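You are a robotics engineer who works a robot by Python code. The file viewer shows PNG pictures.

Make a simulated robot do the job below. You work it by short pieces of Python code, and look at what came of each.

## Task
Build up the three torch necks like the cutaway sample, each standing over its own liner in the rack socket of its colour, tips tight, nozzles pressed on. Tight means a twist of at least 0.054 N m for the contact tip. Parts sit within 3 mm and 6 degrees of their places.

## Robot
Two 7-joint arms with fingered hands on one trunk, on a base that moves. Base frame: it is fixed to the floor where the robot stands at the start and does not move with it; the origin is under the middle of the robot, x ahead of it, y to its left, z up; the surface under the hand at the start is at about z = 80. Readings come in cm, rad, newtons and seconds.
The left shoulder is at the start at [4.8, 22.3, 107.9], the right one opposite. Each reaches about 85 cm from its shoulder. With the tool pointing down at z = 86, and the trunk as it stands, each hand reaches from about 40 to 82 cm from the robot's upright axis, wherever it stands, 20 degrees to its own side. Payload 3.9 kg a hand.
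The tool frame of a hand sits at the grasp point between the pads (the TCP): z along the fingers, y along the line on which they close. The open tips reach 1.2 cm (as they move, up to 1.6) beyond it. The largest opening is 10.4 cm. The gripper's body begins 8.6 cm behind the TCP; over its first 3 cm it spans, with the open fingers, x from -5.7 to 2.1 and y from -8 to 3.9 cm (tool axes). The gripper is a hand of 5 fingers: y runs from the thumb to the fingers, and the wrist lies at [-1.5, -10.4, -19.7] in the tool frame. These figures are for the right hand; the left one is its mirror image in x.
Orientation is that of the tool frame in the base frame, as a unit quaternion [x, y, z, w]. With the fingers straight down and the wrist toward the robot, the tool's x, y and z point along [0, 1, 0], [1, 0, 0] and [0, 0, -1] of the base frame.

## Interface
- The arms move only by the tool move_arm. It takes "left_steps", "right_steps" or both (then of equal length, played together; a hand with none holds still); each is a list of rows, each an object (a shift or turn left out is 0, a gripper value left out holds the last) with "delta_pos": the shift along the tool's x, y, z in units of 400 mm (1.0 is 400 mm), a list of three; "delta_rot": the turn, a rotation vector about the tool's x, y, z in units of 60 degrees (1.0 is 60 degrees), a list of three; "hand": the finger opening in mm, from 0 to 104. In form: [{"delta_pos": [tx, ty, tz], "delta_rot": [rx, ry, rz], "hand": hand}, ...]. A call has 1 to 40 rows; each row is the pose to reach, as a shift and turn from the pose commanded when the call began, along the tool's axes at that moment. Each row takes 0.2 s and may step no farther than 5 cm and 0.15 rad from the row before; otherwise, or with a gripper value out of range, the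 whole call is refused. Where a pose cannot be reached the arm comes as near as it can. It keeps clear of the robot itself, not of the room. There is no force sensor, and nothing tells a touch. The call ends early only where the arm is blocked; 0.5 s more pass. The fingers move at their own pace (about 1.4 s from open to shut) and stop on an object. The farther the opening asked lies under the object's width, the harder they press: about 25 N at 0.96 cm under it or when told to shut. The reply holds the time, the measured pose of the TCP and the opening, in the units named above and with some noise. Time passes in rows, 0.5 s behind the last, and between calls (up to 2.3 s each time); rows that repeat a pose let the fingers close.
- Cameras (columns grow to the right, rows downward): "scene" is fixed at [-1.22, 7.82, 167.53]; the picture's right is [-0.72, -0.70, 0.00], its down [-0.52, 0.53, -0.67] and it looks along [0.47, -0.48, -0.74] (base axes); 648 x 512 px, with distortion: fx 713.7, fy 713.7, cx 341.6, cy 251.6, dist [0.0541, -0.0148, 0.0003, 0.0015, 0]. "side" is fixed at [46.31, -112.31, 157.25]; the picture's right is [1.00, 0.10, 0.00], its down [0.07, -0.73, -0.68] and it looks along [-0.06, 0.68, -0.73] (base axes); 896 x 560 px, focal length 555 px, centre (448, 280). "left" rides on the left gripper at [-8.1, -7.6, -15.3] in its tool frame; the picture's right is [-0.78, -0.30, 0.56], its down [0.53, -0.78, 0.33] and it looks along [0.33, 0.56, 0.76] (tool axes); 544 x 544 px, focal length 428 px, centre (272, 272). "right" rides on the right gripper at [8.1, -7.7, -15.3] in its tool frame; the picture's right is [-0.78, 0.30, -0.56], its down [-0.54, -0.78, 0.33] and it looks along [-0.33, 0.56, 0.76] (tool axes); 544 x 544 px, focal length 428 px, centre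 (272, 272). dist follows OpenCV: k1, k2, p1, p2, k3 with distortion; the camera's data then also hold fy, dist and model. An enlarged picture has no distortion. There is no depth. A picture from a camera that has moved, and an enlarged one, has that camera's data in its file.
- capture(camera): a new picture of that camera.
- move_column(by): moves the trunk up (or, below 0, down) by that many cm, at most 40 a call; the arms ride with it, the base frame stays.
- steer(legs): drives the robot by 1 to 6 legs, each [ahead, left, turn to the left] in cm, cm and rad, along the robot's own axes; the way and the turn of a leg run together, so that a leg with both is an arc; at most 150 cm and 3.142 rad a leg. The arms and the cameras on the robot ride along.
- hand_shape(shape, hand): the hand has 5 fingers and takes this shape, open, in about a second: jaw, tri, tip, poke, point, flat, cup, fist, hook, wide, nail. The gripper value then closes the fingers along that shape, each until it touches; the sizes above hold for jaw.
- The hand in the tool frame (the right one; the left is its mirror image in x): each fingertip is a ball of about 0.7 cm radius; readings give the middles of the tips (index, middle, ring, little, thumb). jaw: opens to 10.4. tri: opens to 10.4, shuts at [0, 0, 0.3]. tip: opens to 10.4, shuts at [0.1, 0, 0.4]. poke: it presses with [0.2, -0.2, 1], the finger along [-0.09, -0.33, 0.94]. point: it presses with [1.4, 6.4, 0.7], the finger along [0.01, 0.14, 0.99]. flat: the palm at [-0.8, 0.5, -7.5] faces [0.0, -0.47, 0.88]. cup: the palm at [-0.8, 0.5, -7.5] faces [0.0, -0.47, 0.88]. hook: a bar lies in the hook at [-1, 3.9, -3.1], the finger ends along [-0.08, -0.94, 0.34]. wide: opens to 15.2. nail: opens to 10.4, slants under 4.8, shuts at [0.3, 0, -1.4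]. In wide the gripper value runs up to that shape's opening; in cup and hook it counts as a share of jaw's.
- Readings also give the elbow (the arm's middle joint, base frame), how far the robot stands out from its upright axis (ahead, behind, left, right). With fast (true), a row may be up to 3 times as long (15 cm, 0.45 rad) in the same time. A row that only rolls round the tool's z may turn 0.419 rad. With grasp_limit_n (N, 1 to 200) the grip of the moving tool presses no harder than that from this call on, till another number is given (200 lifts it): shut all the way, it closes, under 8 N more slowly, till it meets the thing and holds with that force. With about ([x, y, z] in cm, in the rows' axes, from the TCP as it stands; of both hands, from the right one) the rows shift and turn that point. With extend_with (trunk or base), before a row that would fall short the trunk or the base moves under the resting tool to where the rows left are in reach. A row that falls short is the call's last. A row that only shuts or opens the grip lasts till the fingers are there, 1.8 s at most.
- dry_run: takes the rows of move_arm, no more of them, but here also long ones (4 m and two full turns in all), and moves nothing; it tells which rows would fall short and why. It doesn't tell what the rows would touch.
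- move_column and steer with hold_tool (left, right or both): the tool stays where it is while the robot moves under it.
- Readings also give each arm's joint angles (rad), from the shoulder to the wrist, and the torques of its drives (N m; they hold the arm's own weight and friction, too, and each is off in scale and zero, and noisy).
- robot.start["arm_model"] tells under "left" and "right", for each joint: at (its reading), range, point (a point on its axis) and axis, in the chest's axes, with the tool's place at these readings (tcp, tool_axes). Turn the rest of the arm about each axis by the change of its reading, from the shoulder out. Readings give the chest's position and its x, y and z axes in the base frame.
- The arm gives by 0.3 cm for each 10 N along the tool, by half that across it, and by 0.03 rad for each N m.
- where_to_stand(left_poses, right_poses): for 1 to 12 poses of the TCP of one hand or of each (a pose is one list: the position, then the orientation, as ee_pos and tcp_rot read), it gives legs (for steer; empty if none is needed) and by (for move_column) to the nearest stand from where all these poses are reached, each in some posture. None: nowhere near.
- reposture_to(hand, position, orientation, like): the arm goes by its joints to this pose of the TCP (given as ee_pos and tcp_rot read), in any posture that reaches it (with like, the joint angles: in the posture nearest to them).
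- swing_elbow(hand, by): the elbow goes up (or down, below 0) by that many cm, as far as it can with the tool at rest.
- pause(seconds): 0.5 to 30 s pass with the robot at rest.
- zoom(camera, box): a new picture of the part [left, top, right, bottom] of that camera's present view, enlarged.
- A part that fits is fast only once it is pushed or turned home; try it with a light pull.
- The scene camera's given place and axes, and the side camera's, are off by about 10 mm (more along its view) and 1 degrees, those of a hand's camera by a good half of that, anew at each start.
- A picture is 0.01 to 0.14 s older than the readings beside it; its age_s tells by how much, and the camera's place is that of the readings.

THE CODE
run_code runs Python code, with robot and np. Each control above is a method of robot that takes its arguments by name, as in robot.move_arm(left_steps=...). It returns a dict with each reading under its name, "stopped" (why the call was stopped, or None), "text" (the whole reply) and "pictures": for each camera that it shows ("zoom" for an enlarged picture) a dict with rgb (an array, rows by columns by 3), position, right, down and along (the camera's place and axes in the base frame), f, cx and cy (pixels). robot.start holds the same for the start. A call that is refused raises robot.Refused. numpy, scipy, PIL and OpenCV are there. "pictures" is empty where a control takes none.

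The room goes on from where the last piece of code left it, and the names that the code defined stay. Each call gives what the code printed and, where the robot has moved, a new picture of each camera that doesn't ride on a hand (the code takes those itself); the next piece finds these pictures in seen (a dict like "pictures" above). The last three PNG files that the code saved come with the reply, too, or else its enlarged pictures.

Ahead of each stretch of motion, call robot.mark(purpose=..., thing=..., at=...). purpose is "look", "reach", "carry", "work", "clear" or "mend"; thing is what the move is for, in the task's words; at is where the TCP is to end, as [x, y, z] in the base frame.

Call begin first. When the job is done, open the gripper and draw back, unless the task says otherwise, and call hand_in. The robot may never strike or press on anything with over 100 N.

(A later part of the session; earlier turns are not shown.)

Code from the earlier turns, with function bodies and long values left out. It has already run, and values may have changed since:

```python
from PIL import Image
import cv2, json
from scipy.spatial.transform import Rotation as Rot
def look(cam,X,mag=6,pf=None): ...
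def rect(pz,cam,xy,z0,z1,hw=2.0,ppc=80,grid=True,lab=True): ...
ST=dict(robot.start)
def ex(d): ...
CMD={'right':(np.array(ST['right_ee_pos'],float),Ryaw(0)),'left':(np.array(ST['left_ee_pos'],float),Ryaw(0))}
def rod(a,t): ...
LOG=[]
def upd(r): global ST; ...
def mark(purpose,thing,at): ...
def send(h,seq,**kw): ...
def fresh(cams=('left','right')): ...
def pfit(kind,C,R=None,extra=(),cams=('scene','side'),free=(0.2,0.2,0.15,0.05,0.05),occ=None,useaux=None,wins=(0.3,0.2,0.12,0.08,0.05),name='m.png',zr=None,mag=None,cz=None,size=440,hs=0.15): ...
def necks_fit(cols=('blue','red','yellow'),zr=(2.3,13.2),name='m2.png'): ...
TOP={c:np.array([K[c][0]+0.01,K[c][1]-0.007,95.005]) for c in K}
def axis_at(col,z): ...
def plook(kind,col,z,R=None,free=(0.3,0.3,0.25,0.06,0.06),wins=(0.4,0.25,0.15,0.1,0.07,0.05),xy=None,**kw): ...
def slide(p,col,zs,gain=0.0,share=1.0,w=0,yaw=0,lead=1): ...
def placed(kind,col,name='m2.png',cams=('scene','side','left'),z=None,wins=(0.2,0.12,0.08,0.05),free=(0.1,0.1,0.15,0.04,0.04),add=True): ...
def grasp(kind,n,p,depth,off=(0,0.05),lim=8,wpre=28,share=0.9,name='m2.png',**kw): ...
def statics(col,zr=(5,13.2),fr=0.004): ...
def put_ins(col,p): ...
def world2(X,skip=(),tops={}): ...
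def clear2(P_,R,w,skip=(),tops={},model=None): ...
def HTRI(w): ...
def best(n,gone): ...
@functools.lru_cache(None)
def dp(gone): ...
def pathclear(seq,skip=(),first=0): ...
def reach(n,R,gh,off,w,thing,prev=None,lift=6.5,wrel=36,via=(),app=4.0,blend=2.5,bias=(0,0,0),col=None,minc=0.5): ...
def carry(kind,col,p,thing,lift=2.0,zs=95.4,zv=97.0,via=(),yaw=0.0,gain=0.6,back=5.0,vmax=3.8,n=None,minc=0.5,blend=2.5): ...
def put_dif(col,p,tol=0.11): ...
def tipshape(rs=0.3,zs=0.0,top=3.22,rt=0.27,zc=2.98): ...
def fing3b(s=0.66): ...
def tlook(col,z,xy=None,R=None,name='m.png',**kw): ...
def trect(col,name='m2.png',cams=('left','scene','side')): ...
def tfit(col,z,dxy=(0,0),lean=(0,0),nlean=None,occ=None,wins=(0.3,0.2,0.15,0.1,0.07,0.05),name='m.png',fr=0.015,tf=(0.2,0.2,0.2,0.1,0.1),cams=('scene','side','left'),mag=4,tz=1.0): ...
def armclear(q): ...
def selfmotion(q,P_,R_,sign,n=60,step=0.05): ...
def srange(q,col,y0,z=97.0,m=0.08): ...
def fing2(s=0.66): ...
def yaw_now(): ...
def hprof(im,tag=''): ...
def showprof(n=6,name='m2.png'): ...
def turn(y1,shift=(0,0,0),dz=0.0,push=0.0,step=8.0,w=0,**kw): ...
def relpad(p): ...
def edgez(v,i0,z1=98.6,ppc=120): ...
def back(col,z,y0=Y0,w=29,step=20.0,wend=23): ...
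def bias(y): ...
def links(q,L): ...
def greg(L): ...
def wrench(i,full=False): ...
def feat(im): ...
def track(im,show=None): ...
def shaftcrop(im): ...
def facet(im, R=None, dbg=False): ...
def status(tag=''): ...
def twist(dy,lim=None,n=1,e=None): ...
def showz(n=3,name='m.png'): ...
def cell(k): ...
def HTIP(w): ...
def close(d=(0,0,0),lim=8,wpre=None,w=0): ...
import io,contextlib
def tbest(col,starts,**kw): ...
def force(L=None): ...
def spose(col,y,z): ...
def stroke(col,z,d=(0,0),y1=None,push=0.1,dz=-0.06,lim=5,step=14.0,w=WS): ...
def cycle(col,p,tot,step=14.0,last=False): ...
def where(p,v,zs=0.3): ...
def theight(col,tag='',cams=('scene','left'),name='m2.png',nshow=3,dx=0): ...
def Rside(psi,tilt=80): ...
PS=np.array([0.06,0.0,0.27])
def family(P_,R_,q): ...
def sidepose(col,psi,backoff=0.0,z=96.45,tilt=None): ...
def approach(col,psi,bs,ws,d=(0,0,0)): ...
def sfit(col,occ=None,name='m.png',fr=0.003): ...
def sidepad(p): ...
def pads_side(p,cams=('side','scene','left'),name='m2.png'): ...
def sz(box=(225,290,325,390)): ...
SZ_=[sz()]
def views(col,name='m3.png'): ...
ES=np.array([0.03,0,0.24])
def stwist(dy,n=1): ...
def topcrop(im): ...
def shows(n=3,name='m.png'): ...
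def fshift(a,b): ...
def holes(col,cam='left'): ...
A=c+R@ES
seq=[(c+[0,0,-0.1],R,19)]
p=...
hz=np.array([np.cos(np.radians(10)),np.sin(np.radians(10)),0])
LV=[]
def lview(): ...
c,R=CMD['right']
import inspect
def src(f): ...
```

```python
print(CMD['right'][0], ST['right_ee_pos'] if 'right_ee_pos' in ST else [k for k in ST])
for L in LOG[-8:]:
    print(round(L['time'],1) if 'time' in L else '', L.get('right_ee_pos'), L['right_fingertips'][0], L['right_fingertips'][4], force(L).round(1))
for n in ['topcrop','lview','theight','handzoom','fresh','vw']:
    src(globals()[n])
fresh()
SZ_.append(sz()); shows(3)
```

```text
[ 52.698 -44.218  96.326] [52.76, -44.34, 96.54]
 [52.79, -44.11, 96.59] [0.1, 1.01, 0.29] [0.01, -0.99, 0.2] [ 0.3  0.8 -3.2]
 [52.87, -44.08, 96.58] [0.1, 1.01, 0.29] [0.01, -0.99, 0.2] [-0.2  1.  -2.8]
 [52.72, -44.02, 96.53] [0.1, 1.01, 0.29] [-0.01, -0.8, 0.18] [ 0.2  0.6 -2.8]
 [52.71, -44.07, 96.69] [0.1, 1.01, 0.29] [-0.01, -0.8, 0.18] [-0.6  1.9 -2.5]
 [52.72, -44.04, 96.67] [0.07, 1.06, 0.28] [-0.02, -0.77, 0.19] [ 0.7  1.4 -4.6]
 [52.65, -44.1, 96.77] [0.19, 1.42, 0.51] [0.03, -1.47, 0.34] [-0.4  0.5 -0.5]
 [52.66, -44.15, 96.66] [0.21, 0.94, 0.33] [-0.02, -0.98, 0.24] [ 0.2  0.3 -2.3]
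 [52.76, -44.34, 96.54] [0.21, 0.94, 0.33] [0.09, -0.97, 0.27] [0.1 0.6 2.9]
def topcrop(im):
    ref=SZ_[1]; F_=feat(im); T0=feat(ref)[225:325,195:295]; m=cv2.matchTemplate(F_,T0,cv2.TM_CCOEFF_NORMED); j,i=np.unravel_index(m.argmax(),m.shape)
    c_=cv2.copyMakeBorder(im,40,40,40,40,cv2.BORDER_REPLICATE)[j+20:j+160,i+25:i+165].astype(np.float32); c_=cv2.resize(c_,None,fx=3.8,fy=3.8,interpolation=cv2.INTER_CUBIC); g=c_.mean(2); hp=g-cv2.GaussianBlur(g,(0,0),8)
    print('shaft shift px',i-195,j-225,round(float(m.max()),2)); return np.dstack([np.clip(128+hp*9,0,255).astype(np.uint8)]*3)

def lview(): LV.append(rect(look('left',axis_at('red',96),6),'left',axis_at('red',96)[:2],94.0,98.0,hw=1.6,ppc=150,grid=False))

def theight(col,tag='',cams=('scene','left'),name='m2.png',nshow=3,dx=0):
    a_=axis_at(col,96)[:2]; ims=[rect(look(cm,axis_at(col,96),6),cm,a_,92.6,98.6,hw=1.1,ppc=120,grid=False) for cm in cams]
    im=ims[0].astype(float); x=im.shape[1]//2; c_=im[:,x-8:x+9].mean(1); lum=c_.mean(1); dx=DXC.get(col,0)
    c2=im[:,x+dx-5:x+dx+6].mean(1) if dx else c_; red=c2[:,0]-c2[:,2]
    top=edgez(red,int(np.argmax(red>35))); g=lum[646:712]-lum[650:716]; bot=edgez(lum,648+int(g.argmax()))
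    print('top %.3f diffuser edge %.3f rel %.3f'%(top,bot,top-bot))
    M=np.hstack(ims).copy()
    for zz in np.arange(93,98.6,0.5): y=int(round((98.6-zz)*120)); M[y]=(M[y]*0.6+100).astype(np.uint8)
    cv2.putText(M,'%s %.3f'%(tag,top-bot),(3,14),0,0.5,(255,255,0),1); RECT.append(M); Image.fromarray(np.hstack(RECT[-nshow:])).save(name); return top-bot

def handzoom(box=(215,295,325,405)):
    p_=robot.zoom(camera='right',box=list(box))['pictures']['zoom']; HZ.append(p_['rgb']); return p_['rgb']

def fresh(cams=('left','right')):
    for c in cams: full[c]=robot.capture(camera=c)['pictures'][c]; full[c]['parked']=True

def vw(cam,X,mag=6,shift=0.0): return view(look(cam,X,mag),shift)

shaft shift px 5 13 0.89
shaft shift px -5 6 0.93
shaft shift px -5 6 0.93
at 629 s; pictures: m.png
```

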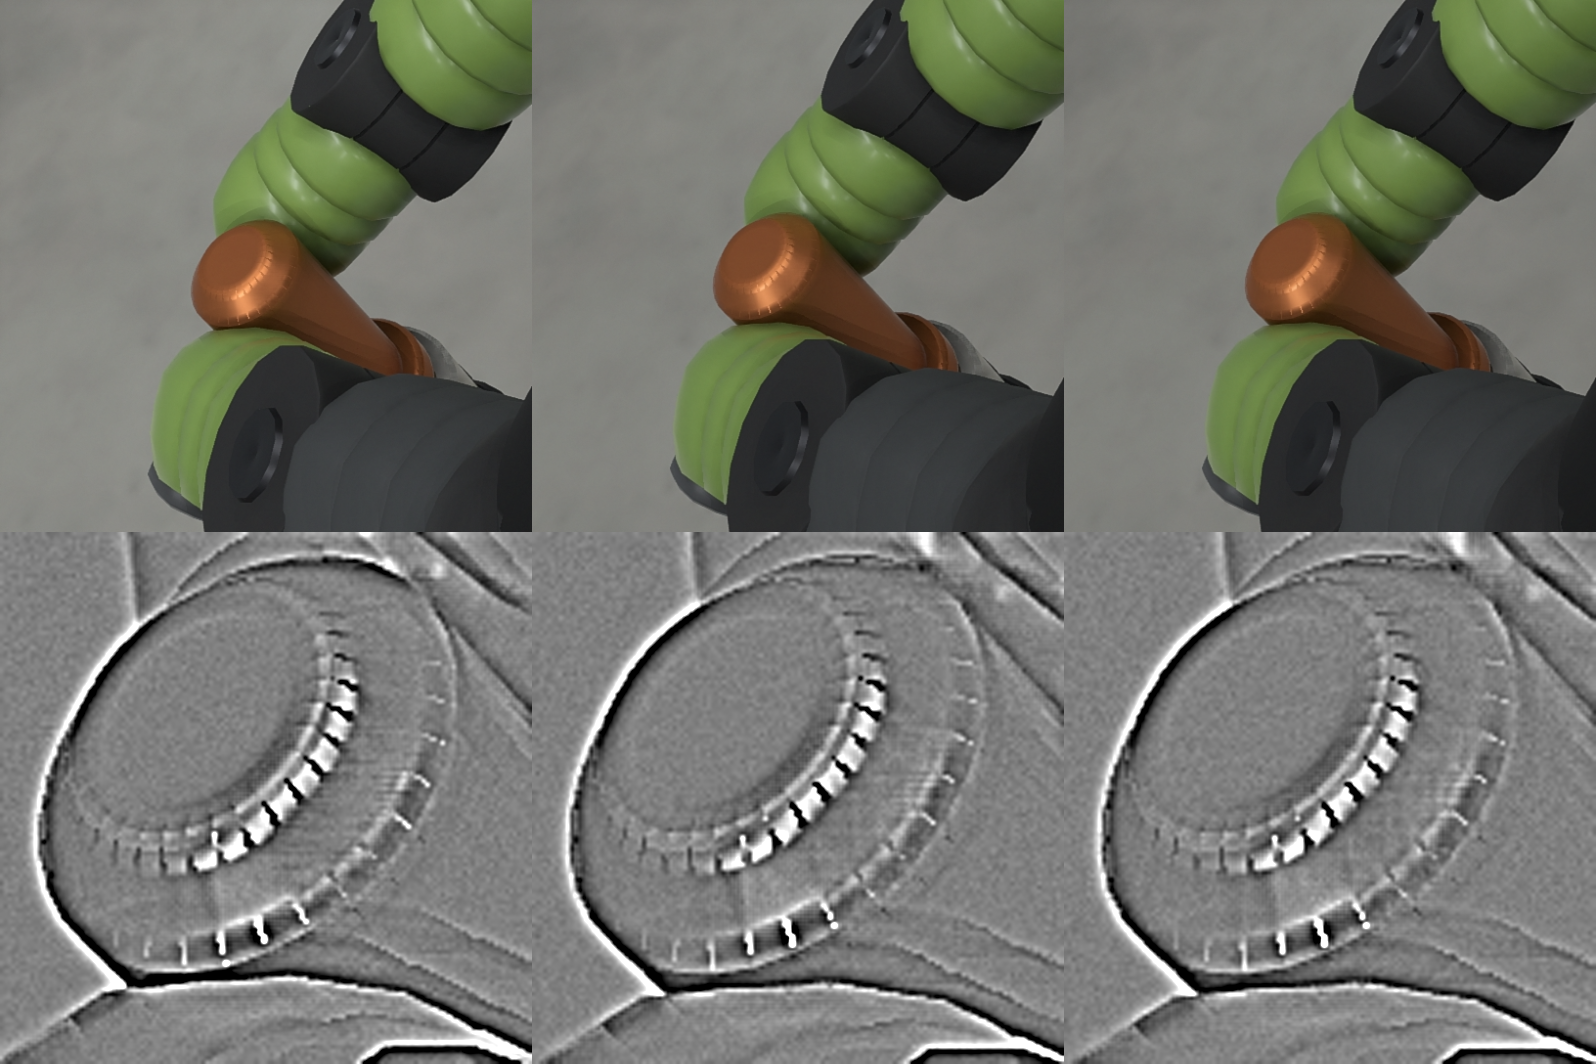

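```python
c,R=CMD['right']
mark('look','contact tip',c+[0,0,-0.3])
send('right',[(c+[0,0,-0.3],R,0)]); fresh()
print(ST['right_fingertips'][0],ST['right_fingertips'][4],force().round(1))
SZ_.append(sz()); shows(3); print(fshift(SZ_[-2],SZ_[-1]))
```

```text
t 629.6 right pos [ 52.57 -44.16  96.36] err [-0.128  0.058  0.334] roterr(deg) [ 0.078 -0.394 -0.22 ] w 0.46 q [0.885, 1.456, -1.065, 2.157, 0.031, -1.18, 2.979]
[0.21, 0.94, 0.33] [0.2, -0.98, 0.29] [0.3 0.4 6.5]
shaft shift px -5 6 0.93
shaft shift px -5 6 0.93
shaft shift px -13 1 0.95
{'idx tip': (np.float64(-1.3), np.float64(-0.8), 0.99), 'idx joint': (np.float64(-1.1), np.float64(-0.7), 0.99), 'th tip': (np.float64(-6.0), np.float64(-3.0), 1.0), 'th joint': (np.float64(-4.8), np.float64(-4.0), 0.98)}
at 630 s; pictures: scene, side, m.png
```

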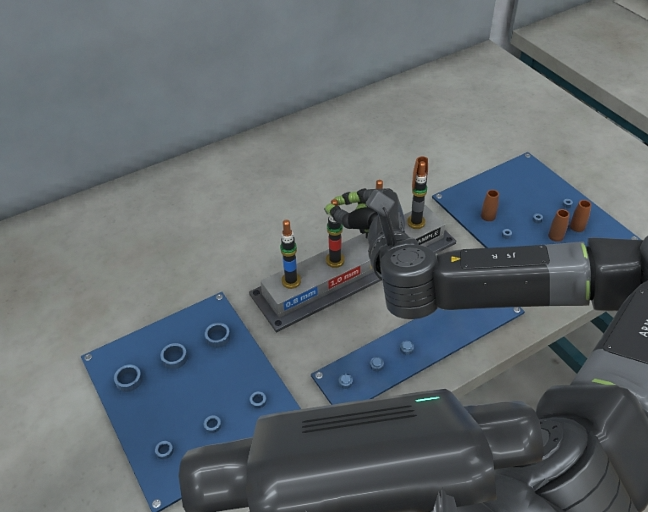

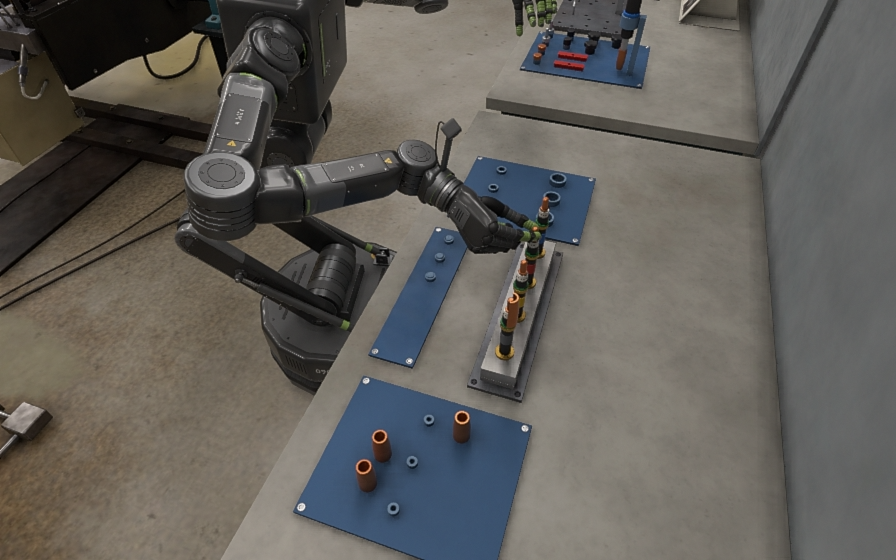

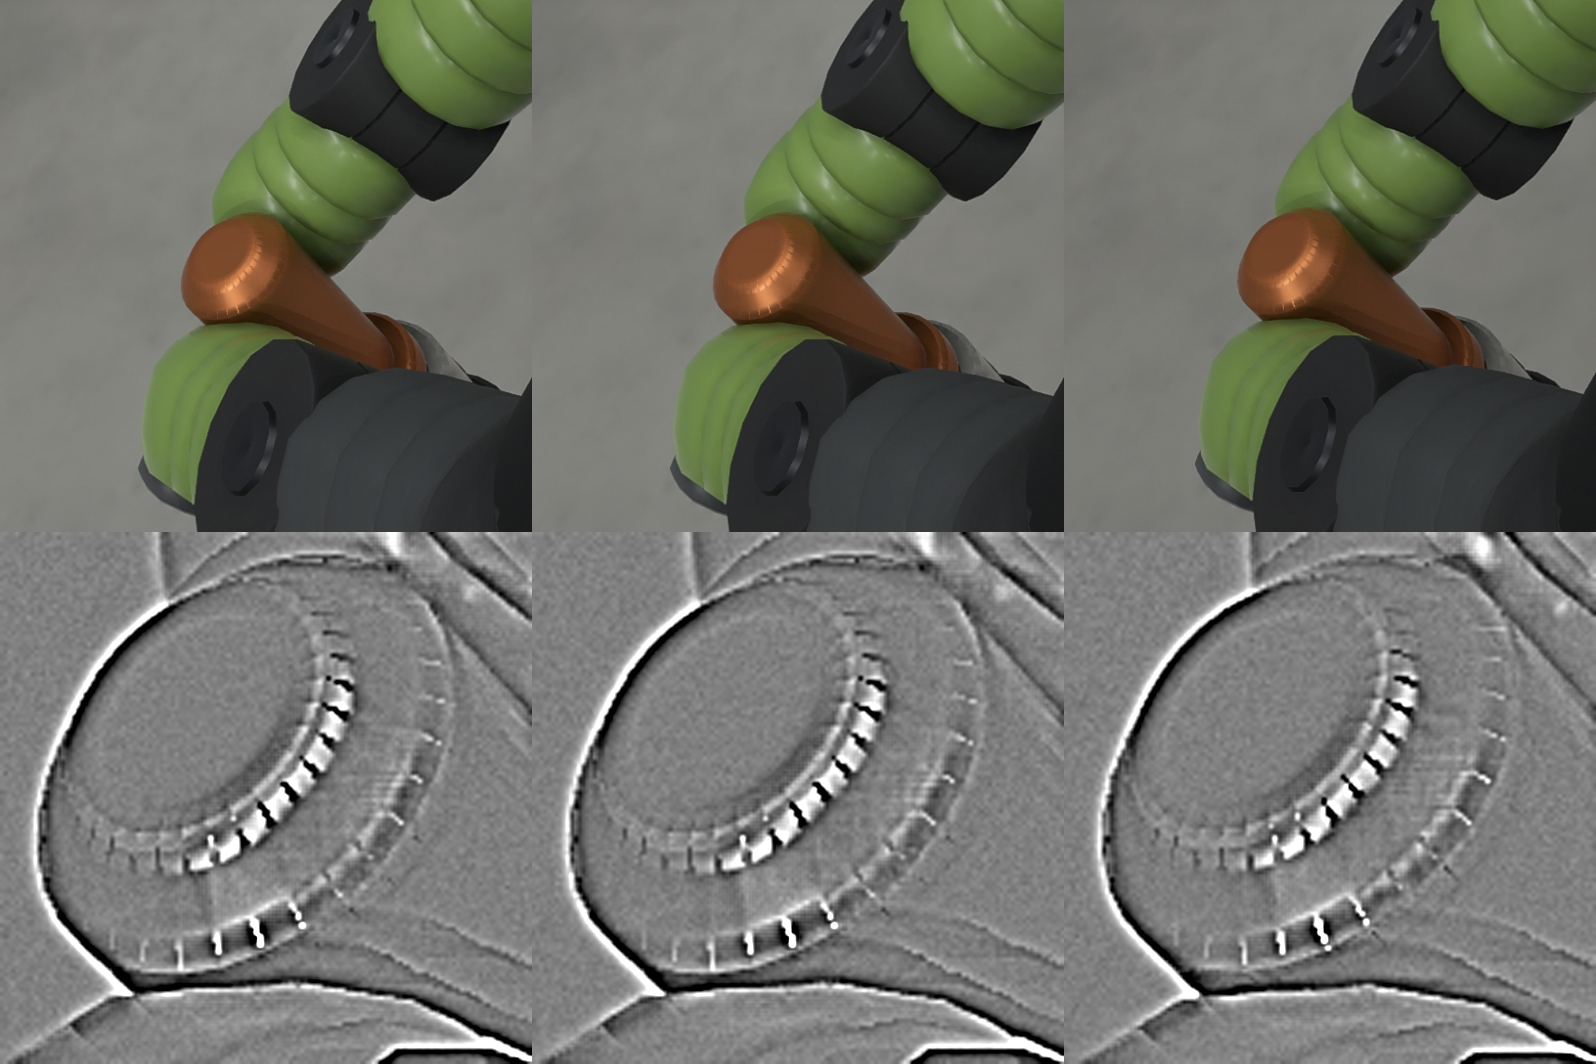

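```python
c,R=CMD['right']
mark('look','contact tip',c+[0,0,-0.3])
send('right',[(c+[0,0,-0.3],R,0)]); fresh()
print(ST['right_fingertips'][0],ST['right_fingertips'][4],force().round(1))
SZ_.append(sz()); shows(3); print(fshift(SZ_[-2],SZ_[-1]))
lview(); Image.fromarray(np.hstack(LV[-3:])).save('m2.png')
```

```text
t 629.9 right pos [ 52.56 -44.18  96.38] err [-0.138  0.038  0.654] roterr(deg) [ 0.099 -0.647 -0.223] w 0.46 q [0.88, 1.456, -1.065, 2.157, 0.024, -1.178, 2.986]
[0.21, 0.94, 0.33] [0.2, -0.98, 0.29] [0.5 0.3 9.2]
shaft shift px -5 6 0.93
shaft shift px -13 1 0.95
shaft shift px -19 -1 0.96
{'idx tip': (np.float64(-0.4), np.float64(0.2), 0.99), 'idx joint': (np.float64(-0.5), np.float64(-0.2), 0.98), 'th tip': (np.float64(-4.0), np.float64(-1.1), 1.0), 'th joint': (np.float64(-3.0), np.float64(-1.9), 0.99)}
at 630 s; pictures: scene, side, m.png, m2.png
```

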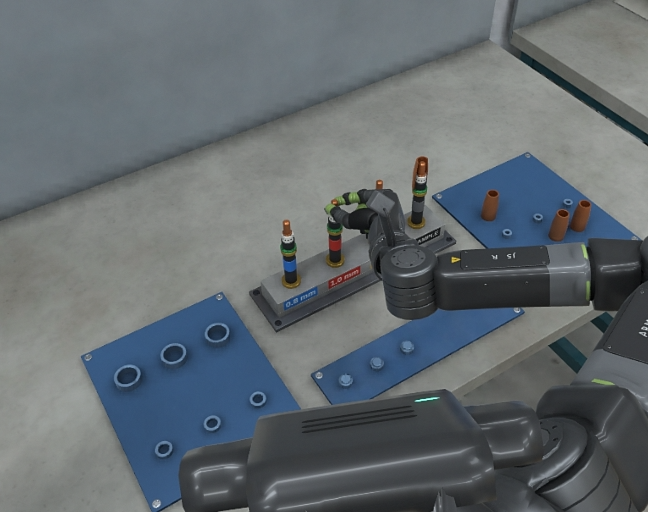

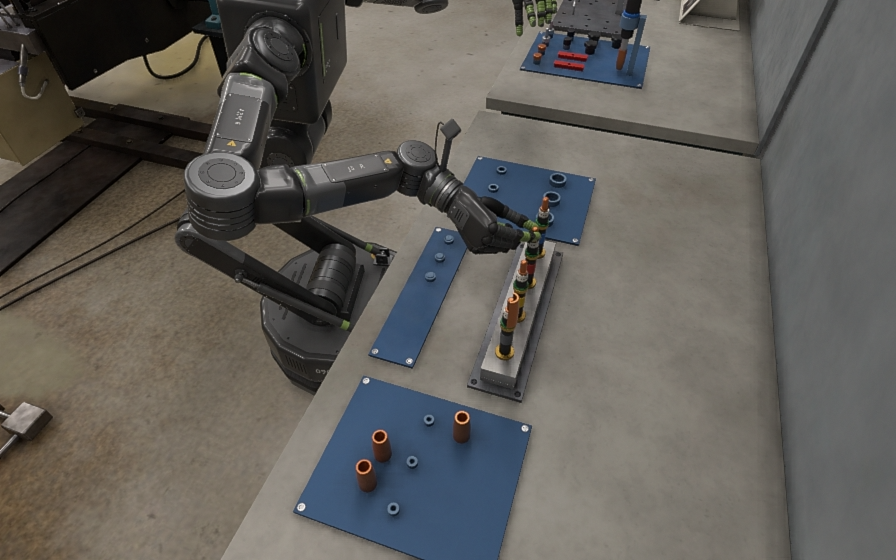

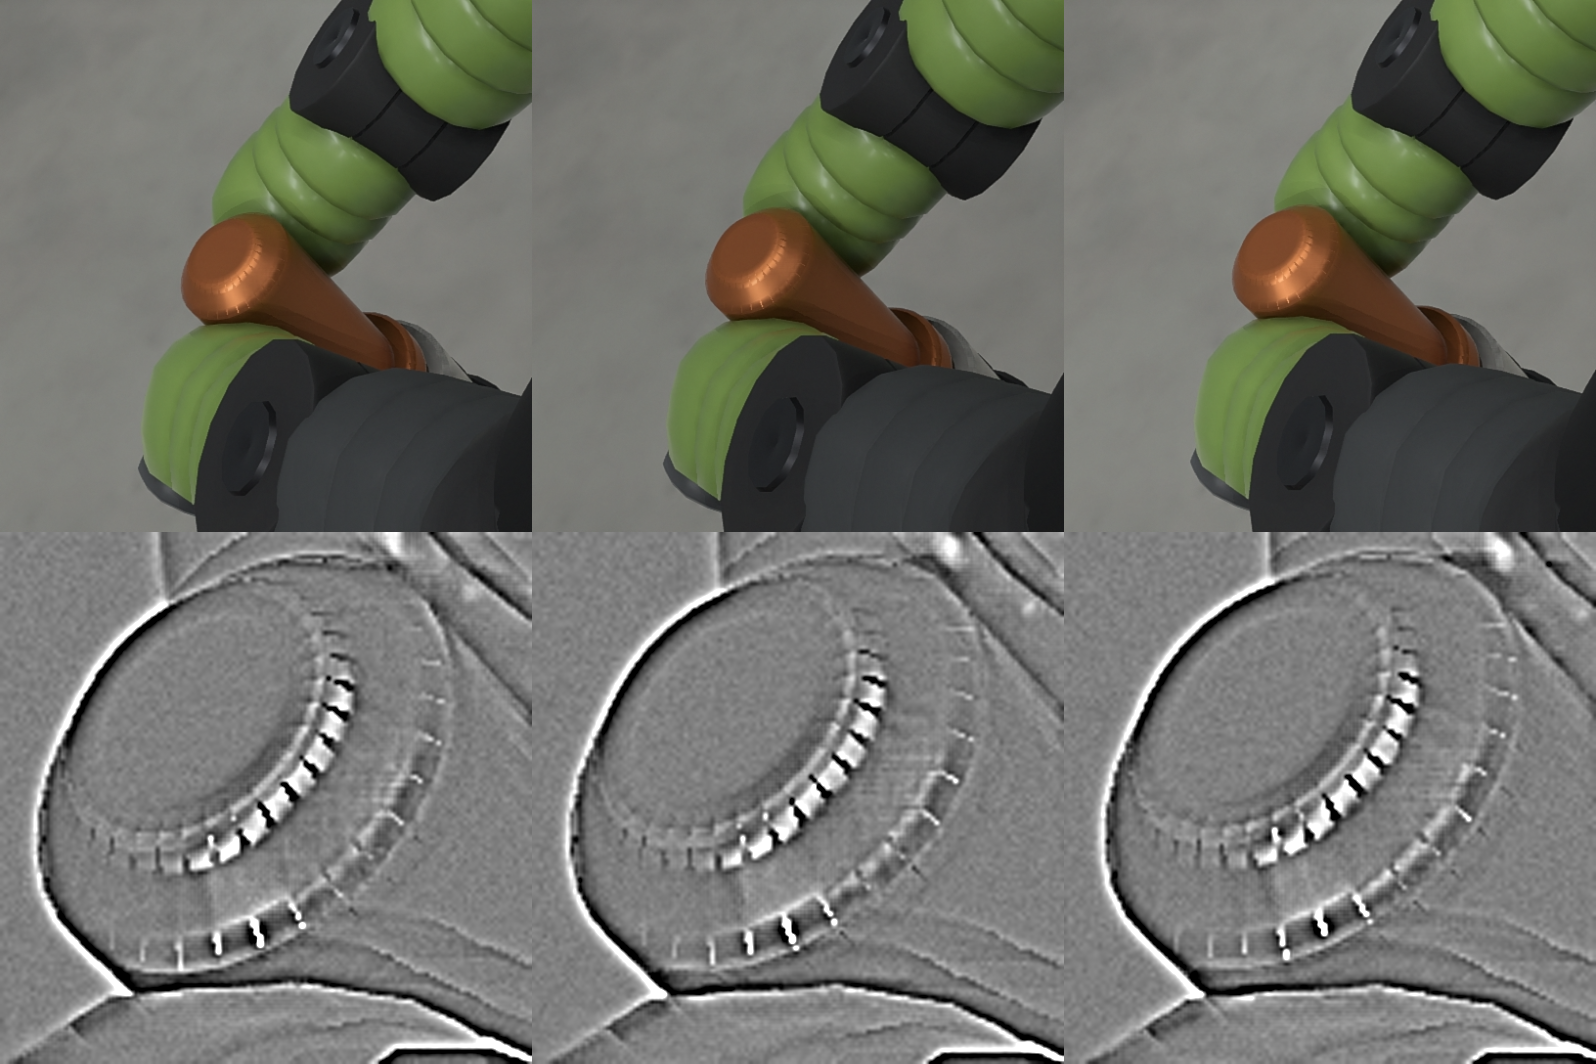

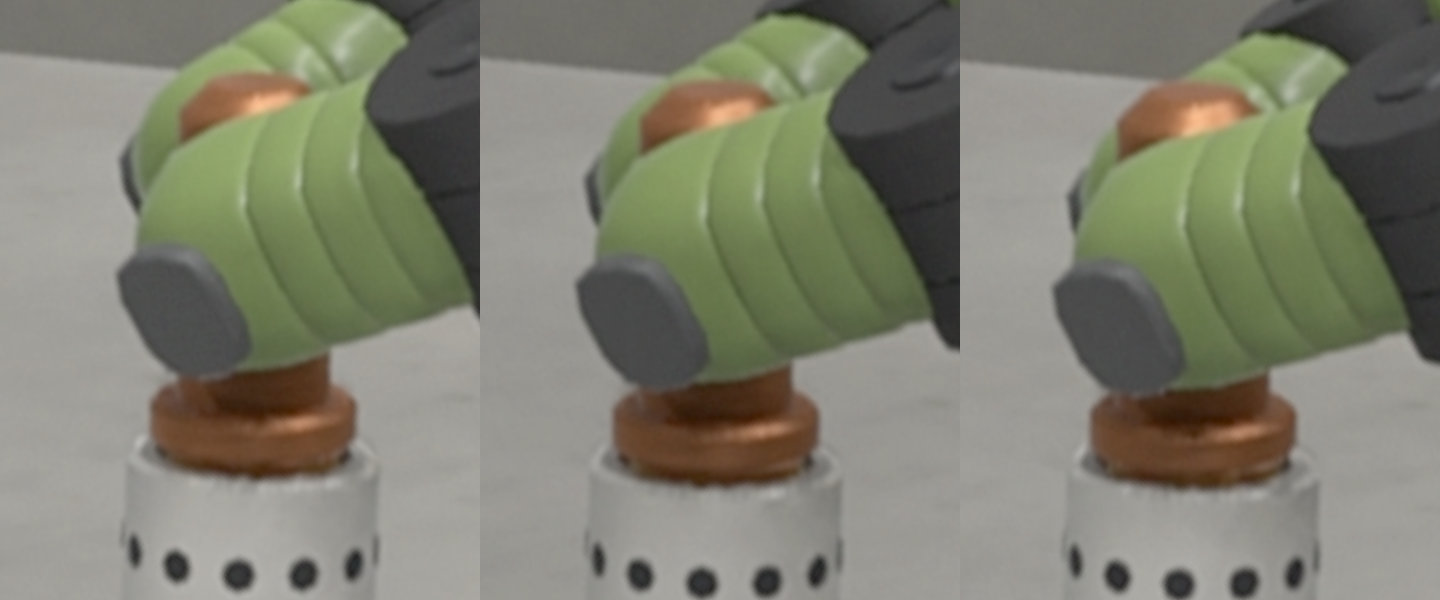

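```python
upd(robot.pause(seconds=2)); fresh()
print(ST['right_ee_pos'],ST['right_fingertips'][0],ST['right_fingertips'][4],force().round(1), ST.get('time'), [k for k in ST])
SZ_.append(sz()); shows(3); print(fshift(SZ_[-2],SZ_[-1]))
lview(); Image.fromarray(np.hstack(LV[-3:])).save('m2.png')
```

```text
[52.52, -44.29, 96.34] [0.21, 0.94, 0.33] [0.33, -1.05, 0.34] [2.4 0.  9.6] None ['stopped', 'text', 'time_s', 'left_ee_pos', 'left_tcp_rot', 'left_width', 'left_shape', 'left_fingertips', 'left_joint angles', 'left_joint torques', 'left_elbow', 'right_ee_pos', 'right_tcp_rot', 'right_width', 'right_shape', 'right_fingertips', 'right_joint angles', 'right_joint torques', 'right_elbow', 'trunk travel left (down, up)', 'robot x, y, heading', 'stands out', 'chest position', 'chest axes', 'pictures', 'arm_model', "left joints allow a turn about the tool's z of", "right joints allow a turn about the tool's z of", 'stopped in row 16 (right hand)', 'right hand out of reach, approached as far as the arm can']
shaft shift px -13 1 0.95
shaft shift px -19 -1 0.96
shaft shift px -32 -6 0.96
{'idx tip': (np.float64(-0.8), np.float64(0.0), 1.0), 'idx joint': (np.float64(-0.4), np.float64(0.3), 0.98), 'th tip': (np.float64(-7.8), np.float64(-3.7), 0.99), 'th joint': (np.float64(-6.0), np.float64(-5.6), 0.98)}
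at 632 s; pictures: scene, side, m.png, m2.png
```

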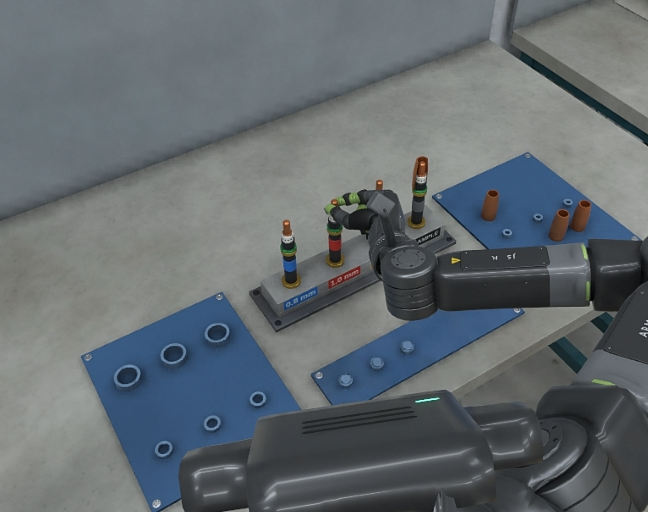

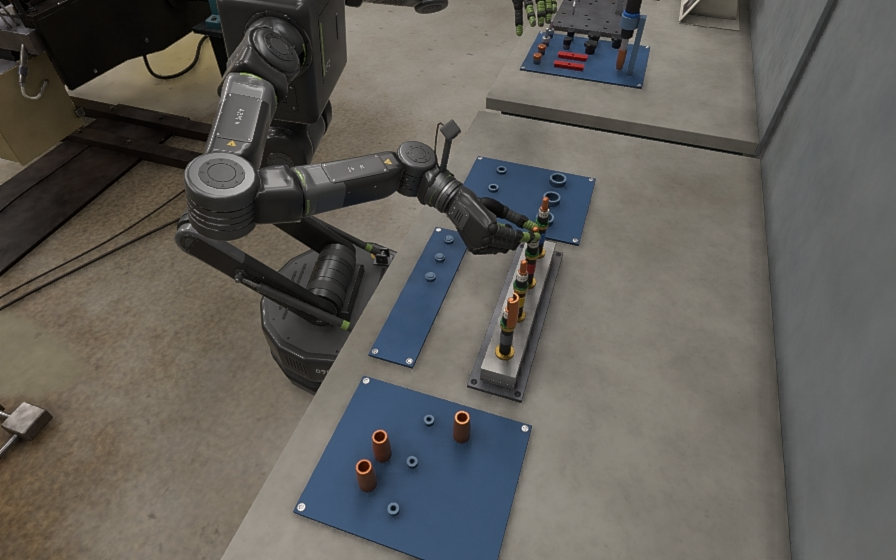

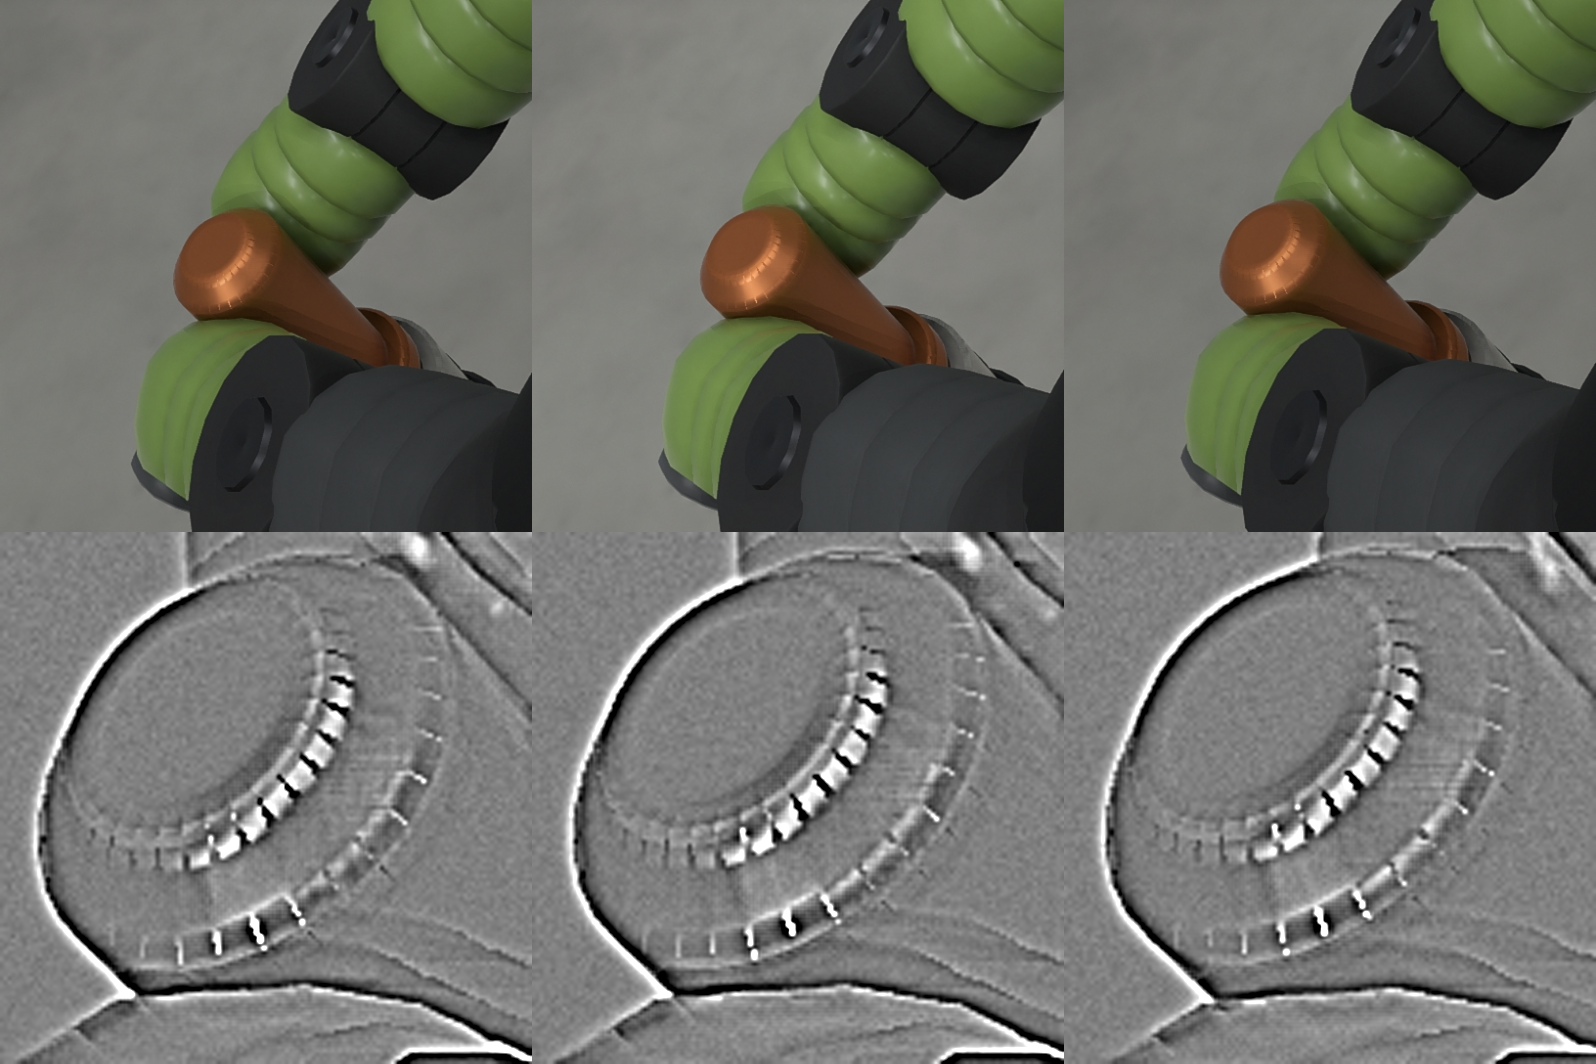

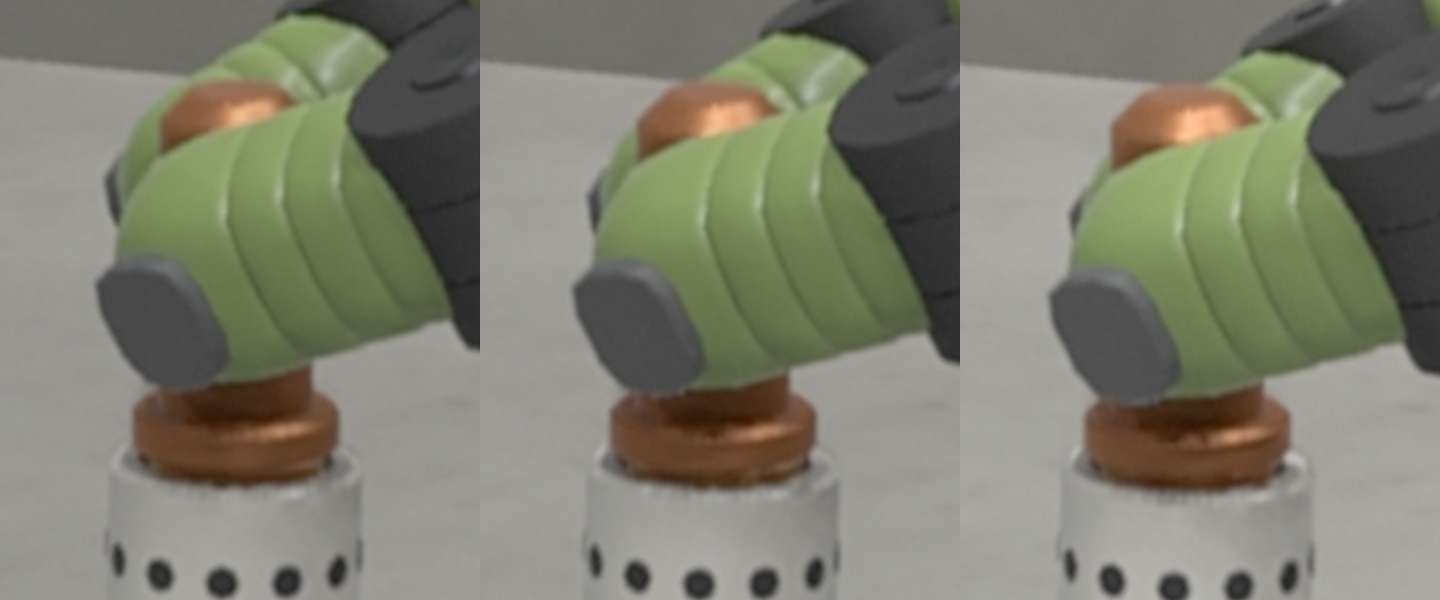

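```python
c,R=CMD['right']; c2=c+[0,0,0.95]
mark('work','contact tip',c2)
send('right',[(c+[0,0,0.45],R,14),(c2,R,14),(c2,R,14),(c2,R,0)],grasp_limit_n=25); fresh()
print(ST['right_fingertips'][0],ST['right_fingertips'][4],force().round(1),ES,PS)
p=sfit('red'); d=pads_side(p)
SZ_.append(sz()); shows(2)
```

```text
t 633.8 right pos [ 52.61 -44.31  96.72] err [-0.088 -0.092  0.044] roterr(deg) [ 0.164  0.092 -0.417] w 0.33 q [0.888, 1.461, -1.054, 2.166, 0.052, -1.185, 2.965]
[0.12, 0.88, 0.36] [-0.03, -0.91, 0.28] [-0.  -0.4  0.3] [0.03 0.   0.24] [0.06 0.   0.27]
tip C [ 53.037 -44.155  94.246] lean(deg) [ 0.29 -0.03] yaw 0.0 sd [0.014 0.018 0.009 0.006 0.007]
neck C [ 53.007 -44.081  82.007] lean(deg) [ 0.11 -0.34] yaw 0.0 sd [0. 0.]
    ri0:43/61 ri1:1/217 ri3:2/49 ri4:10/44 ri5:33/56 sc0:16/44 sc1:207/242 sc2:90/100 sc3:49/83 sc4:29/39 sc5:16/42 si0:35/57 si1:176/253 si2:78/104 si3:91/103 si4:48/70 si5:35/55 le0:38/73 le1:219/268 le2:88/110 le3:85/109 le4:75/104 le5:40/70 {'left': [-0.09, 0.03, 0.11], 'right': [0.06, 0.09, 0.01]} sd [0.014 0.069 0.022 0.091 0.047 0.095]
axis at pads [0.53 0.09] axis [ 0.929 -0.002 -0.371] base depth 1.39 true-cmd [-0.13  0.07  0.13]
neck top pushed [-0.002 -0.021  0.002] tip in neck [ 0.005 -0.002] h 94.244 rel lean [0.2 0.3]
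shaft minus pad middle: ahead 0.059 across 0.036 height 2.47 pads [0.11 0.92 0.42] [-0.04 -0.84  0.39] [{'right': 0.94, 'side': 0.67, 'scene': 0.65, 'left': 0.83}, {'right': 0.58, 'side': 0.28, 'scene': 0.51, 'left': 0.46}]
shaft shift px -32 -6 0.96
shaft shift px -9 20 0.47
at 634 s; pictures: scene, side, m2.png, m.png
```

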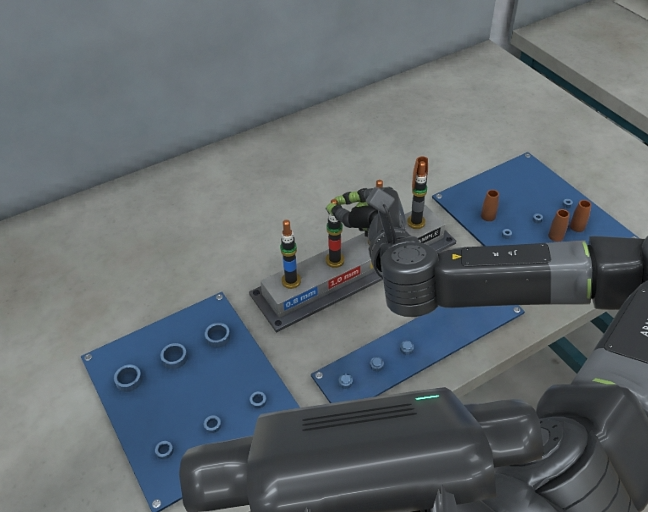

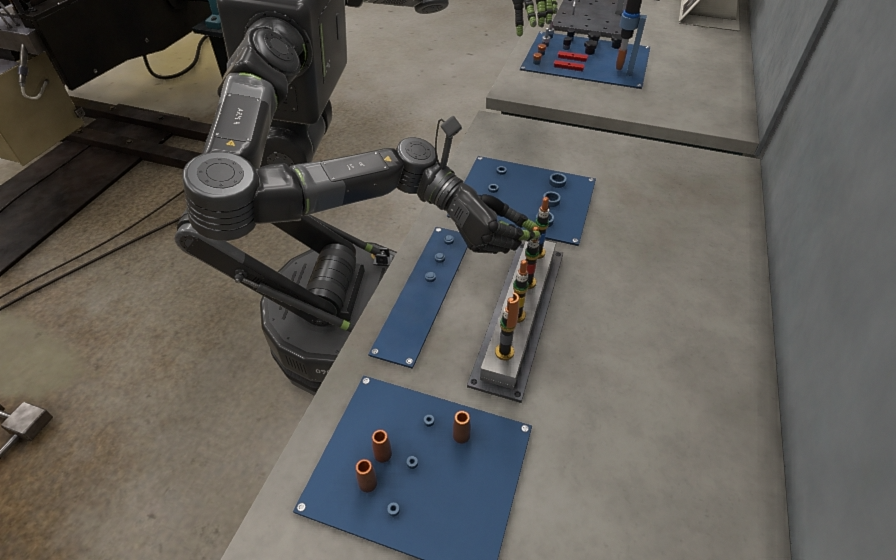

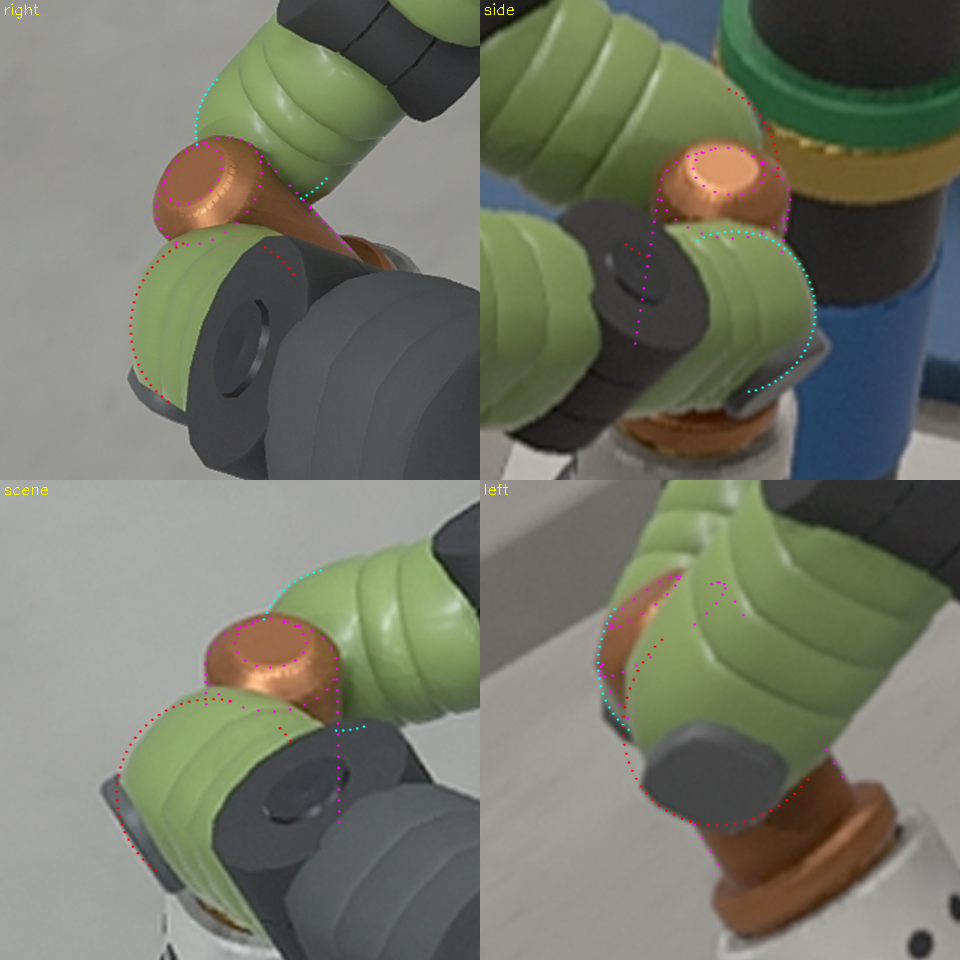

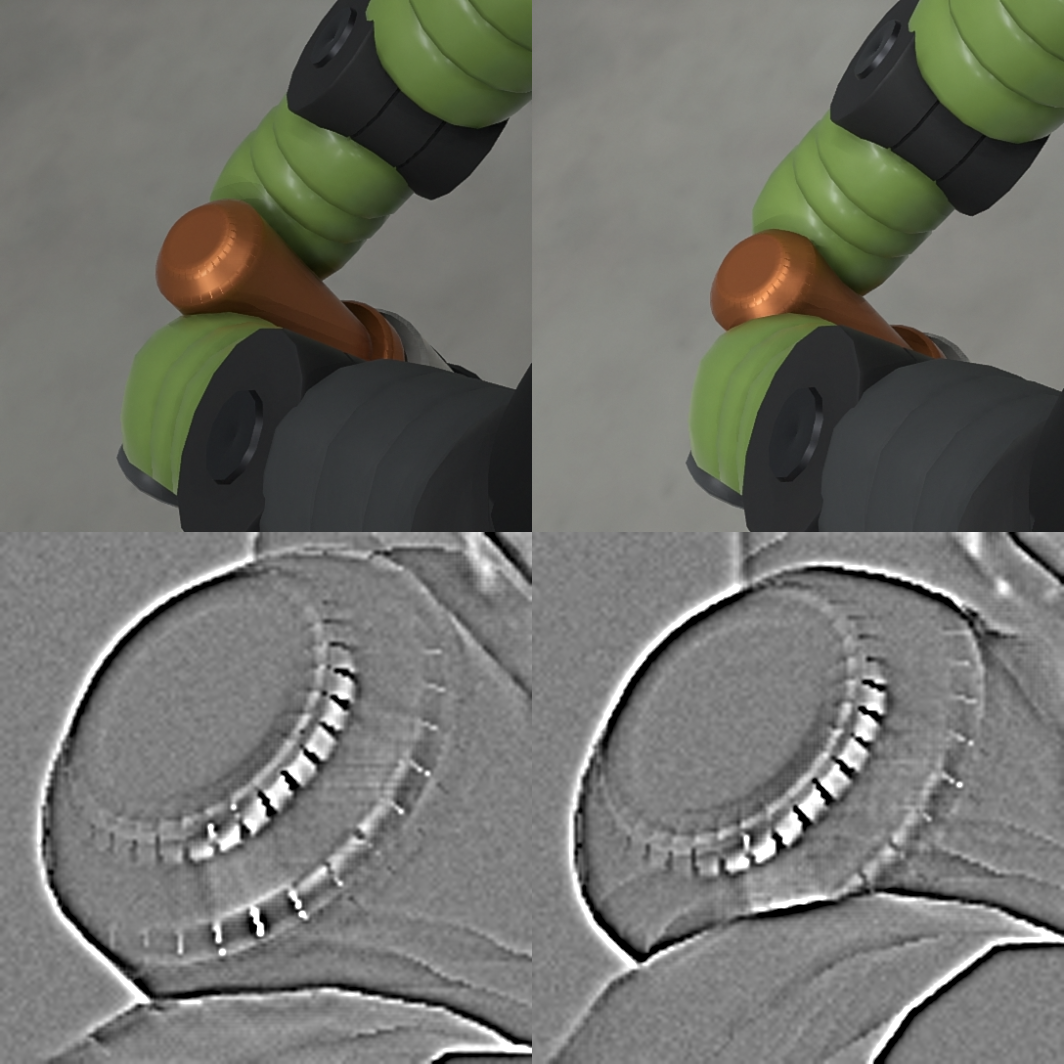

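```python
def stw(dy,n=1,dz=0.0):
    c,R=CMD['right']; A=c+R@ES; seq=[]
    for i in range(n):
        R_=rod([0,0,1],np.radians(-dy*(i+1)/n))@R; seq.append((A-R_@ES+[0,0,dz*(i+1)/n],R_,0))
    send('right',seq); fresh(); Rt_=Rot.from_quat(ST['right_tcp_rot']).as_matrix()
    print('psi',round(np.degrees(np.arctan2(Rt_[1,2],Rt_[0,2])),2),ST['right_fingertips'][0],ST['right_fingertips'][4],'F',force().round(1))
Rt_=Rot.from_quat(ST['right_tcp_rot']).as_matrix(); print(np.degrees(np.arctan2(Rt_[1,2],Rt_[0,2])))
mark('work','contact tip',CMD['right'][0])
stw(8,1,-0.12); SZ_.append(sz())
stw(8,1); SZ_.append(sz()); shows(3); print(fshift(SZ_[-3],SZ_[-2]),fshift(SZ_[-2],SZ_[-1]))
```

```text
9.454970158749619
t 634.5 right pos [ 52.5  -44.12  96.75] err [-0.195  0.066  0.194] roterr(deg) [ 0.055 -0.142  0.171] w 0.33 q [0.902, 1.365, -1.04, 2.169, 0.051, -1.4, 2.957]
psi 1.99 [0.12, 0.88, 0.36] [-0.03, -0.91, 0.28] F [-1.   0.6  2.4]
t 635.3 right pos [ 52.42 -44.05  96.65] err [-0.276  0.103  0.094] roterr(deg) [ 0.117 -0.214  0.065] w 0.33 q [0.923, 1.251, -1.03, 2.15, 0.033, -1.618, 2.948]
psi -6.08 [0.15, 0.17, 0.17] [-0.04, -0.34, 0.01] F [-2.5  1.5  1.6]
shaft shift px -9 20 0.47
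shaft shift px -9 17 0.48
shaft shift px -92 32 0.76
{'idx tip': (np.float64(0.7), np.float64(-1.0), 0.99), 'idx joint': (np.float64(0.3), np.float64(-1.1), 0.98), 'th tip': (np.float64(4.9), np.float64(-3.0), 1.0), 'th joint': (np.float64(4.1), np.float64(-2.0), 0.98)} {'idx tip': None, 'idx joint': None, 'th tip': None, 'th joint': None}
at 635 s; pictures: scene, side, m.png
```

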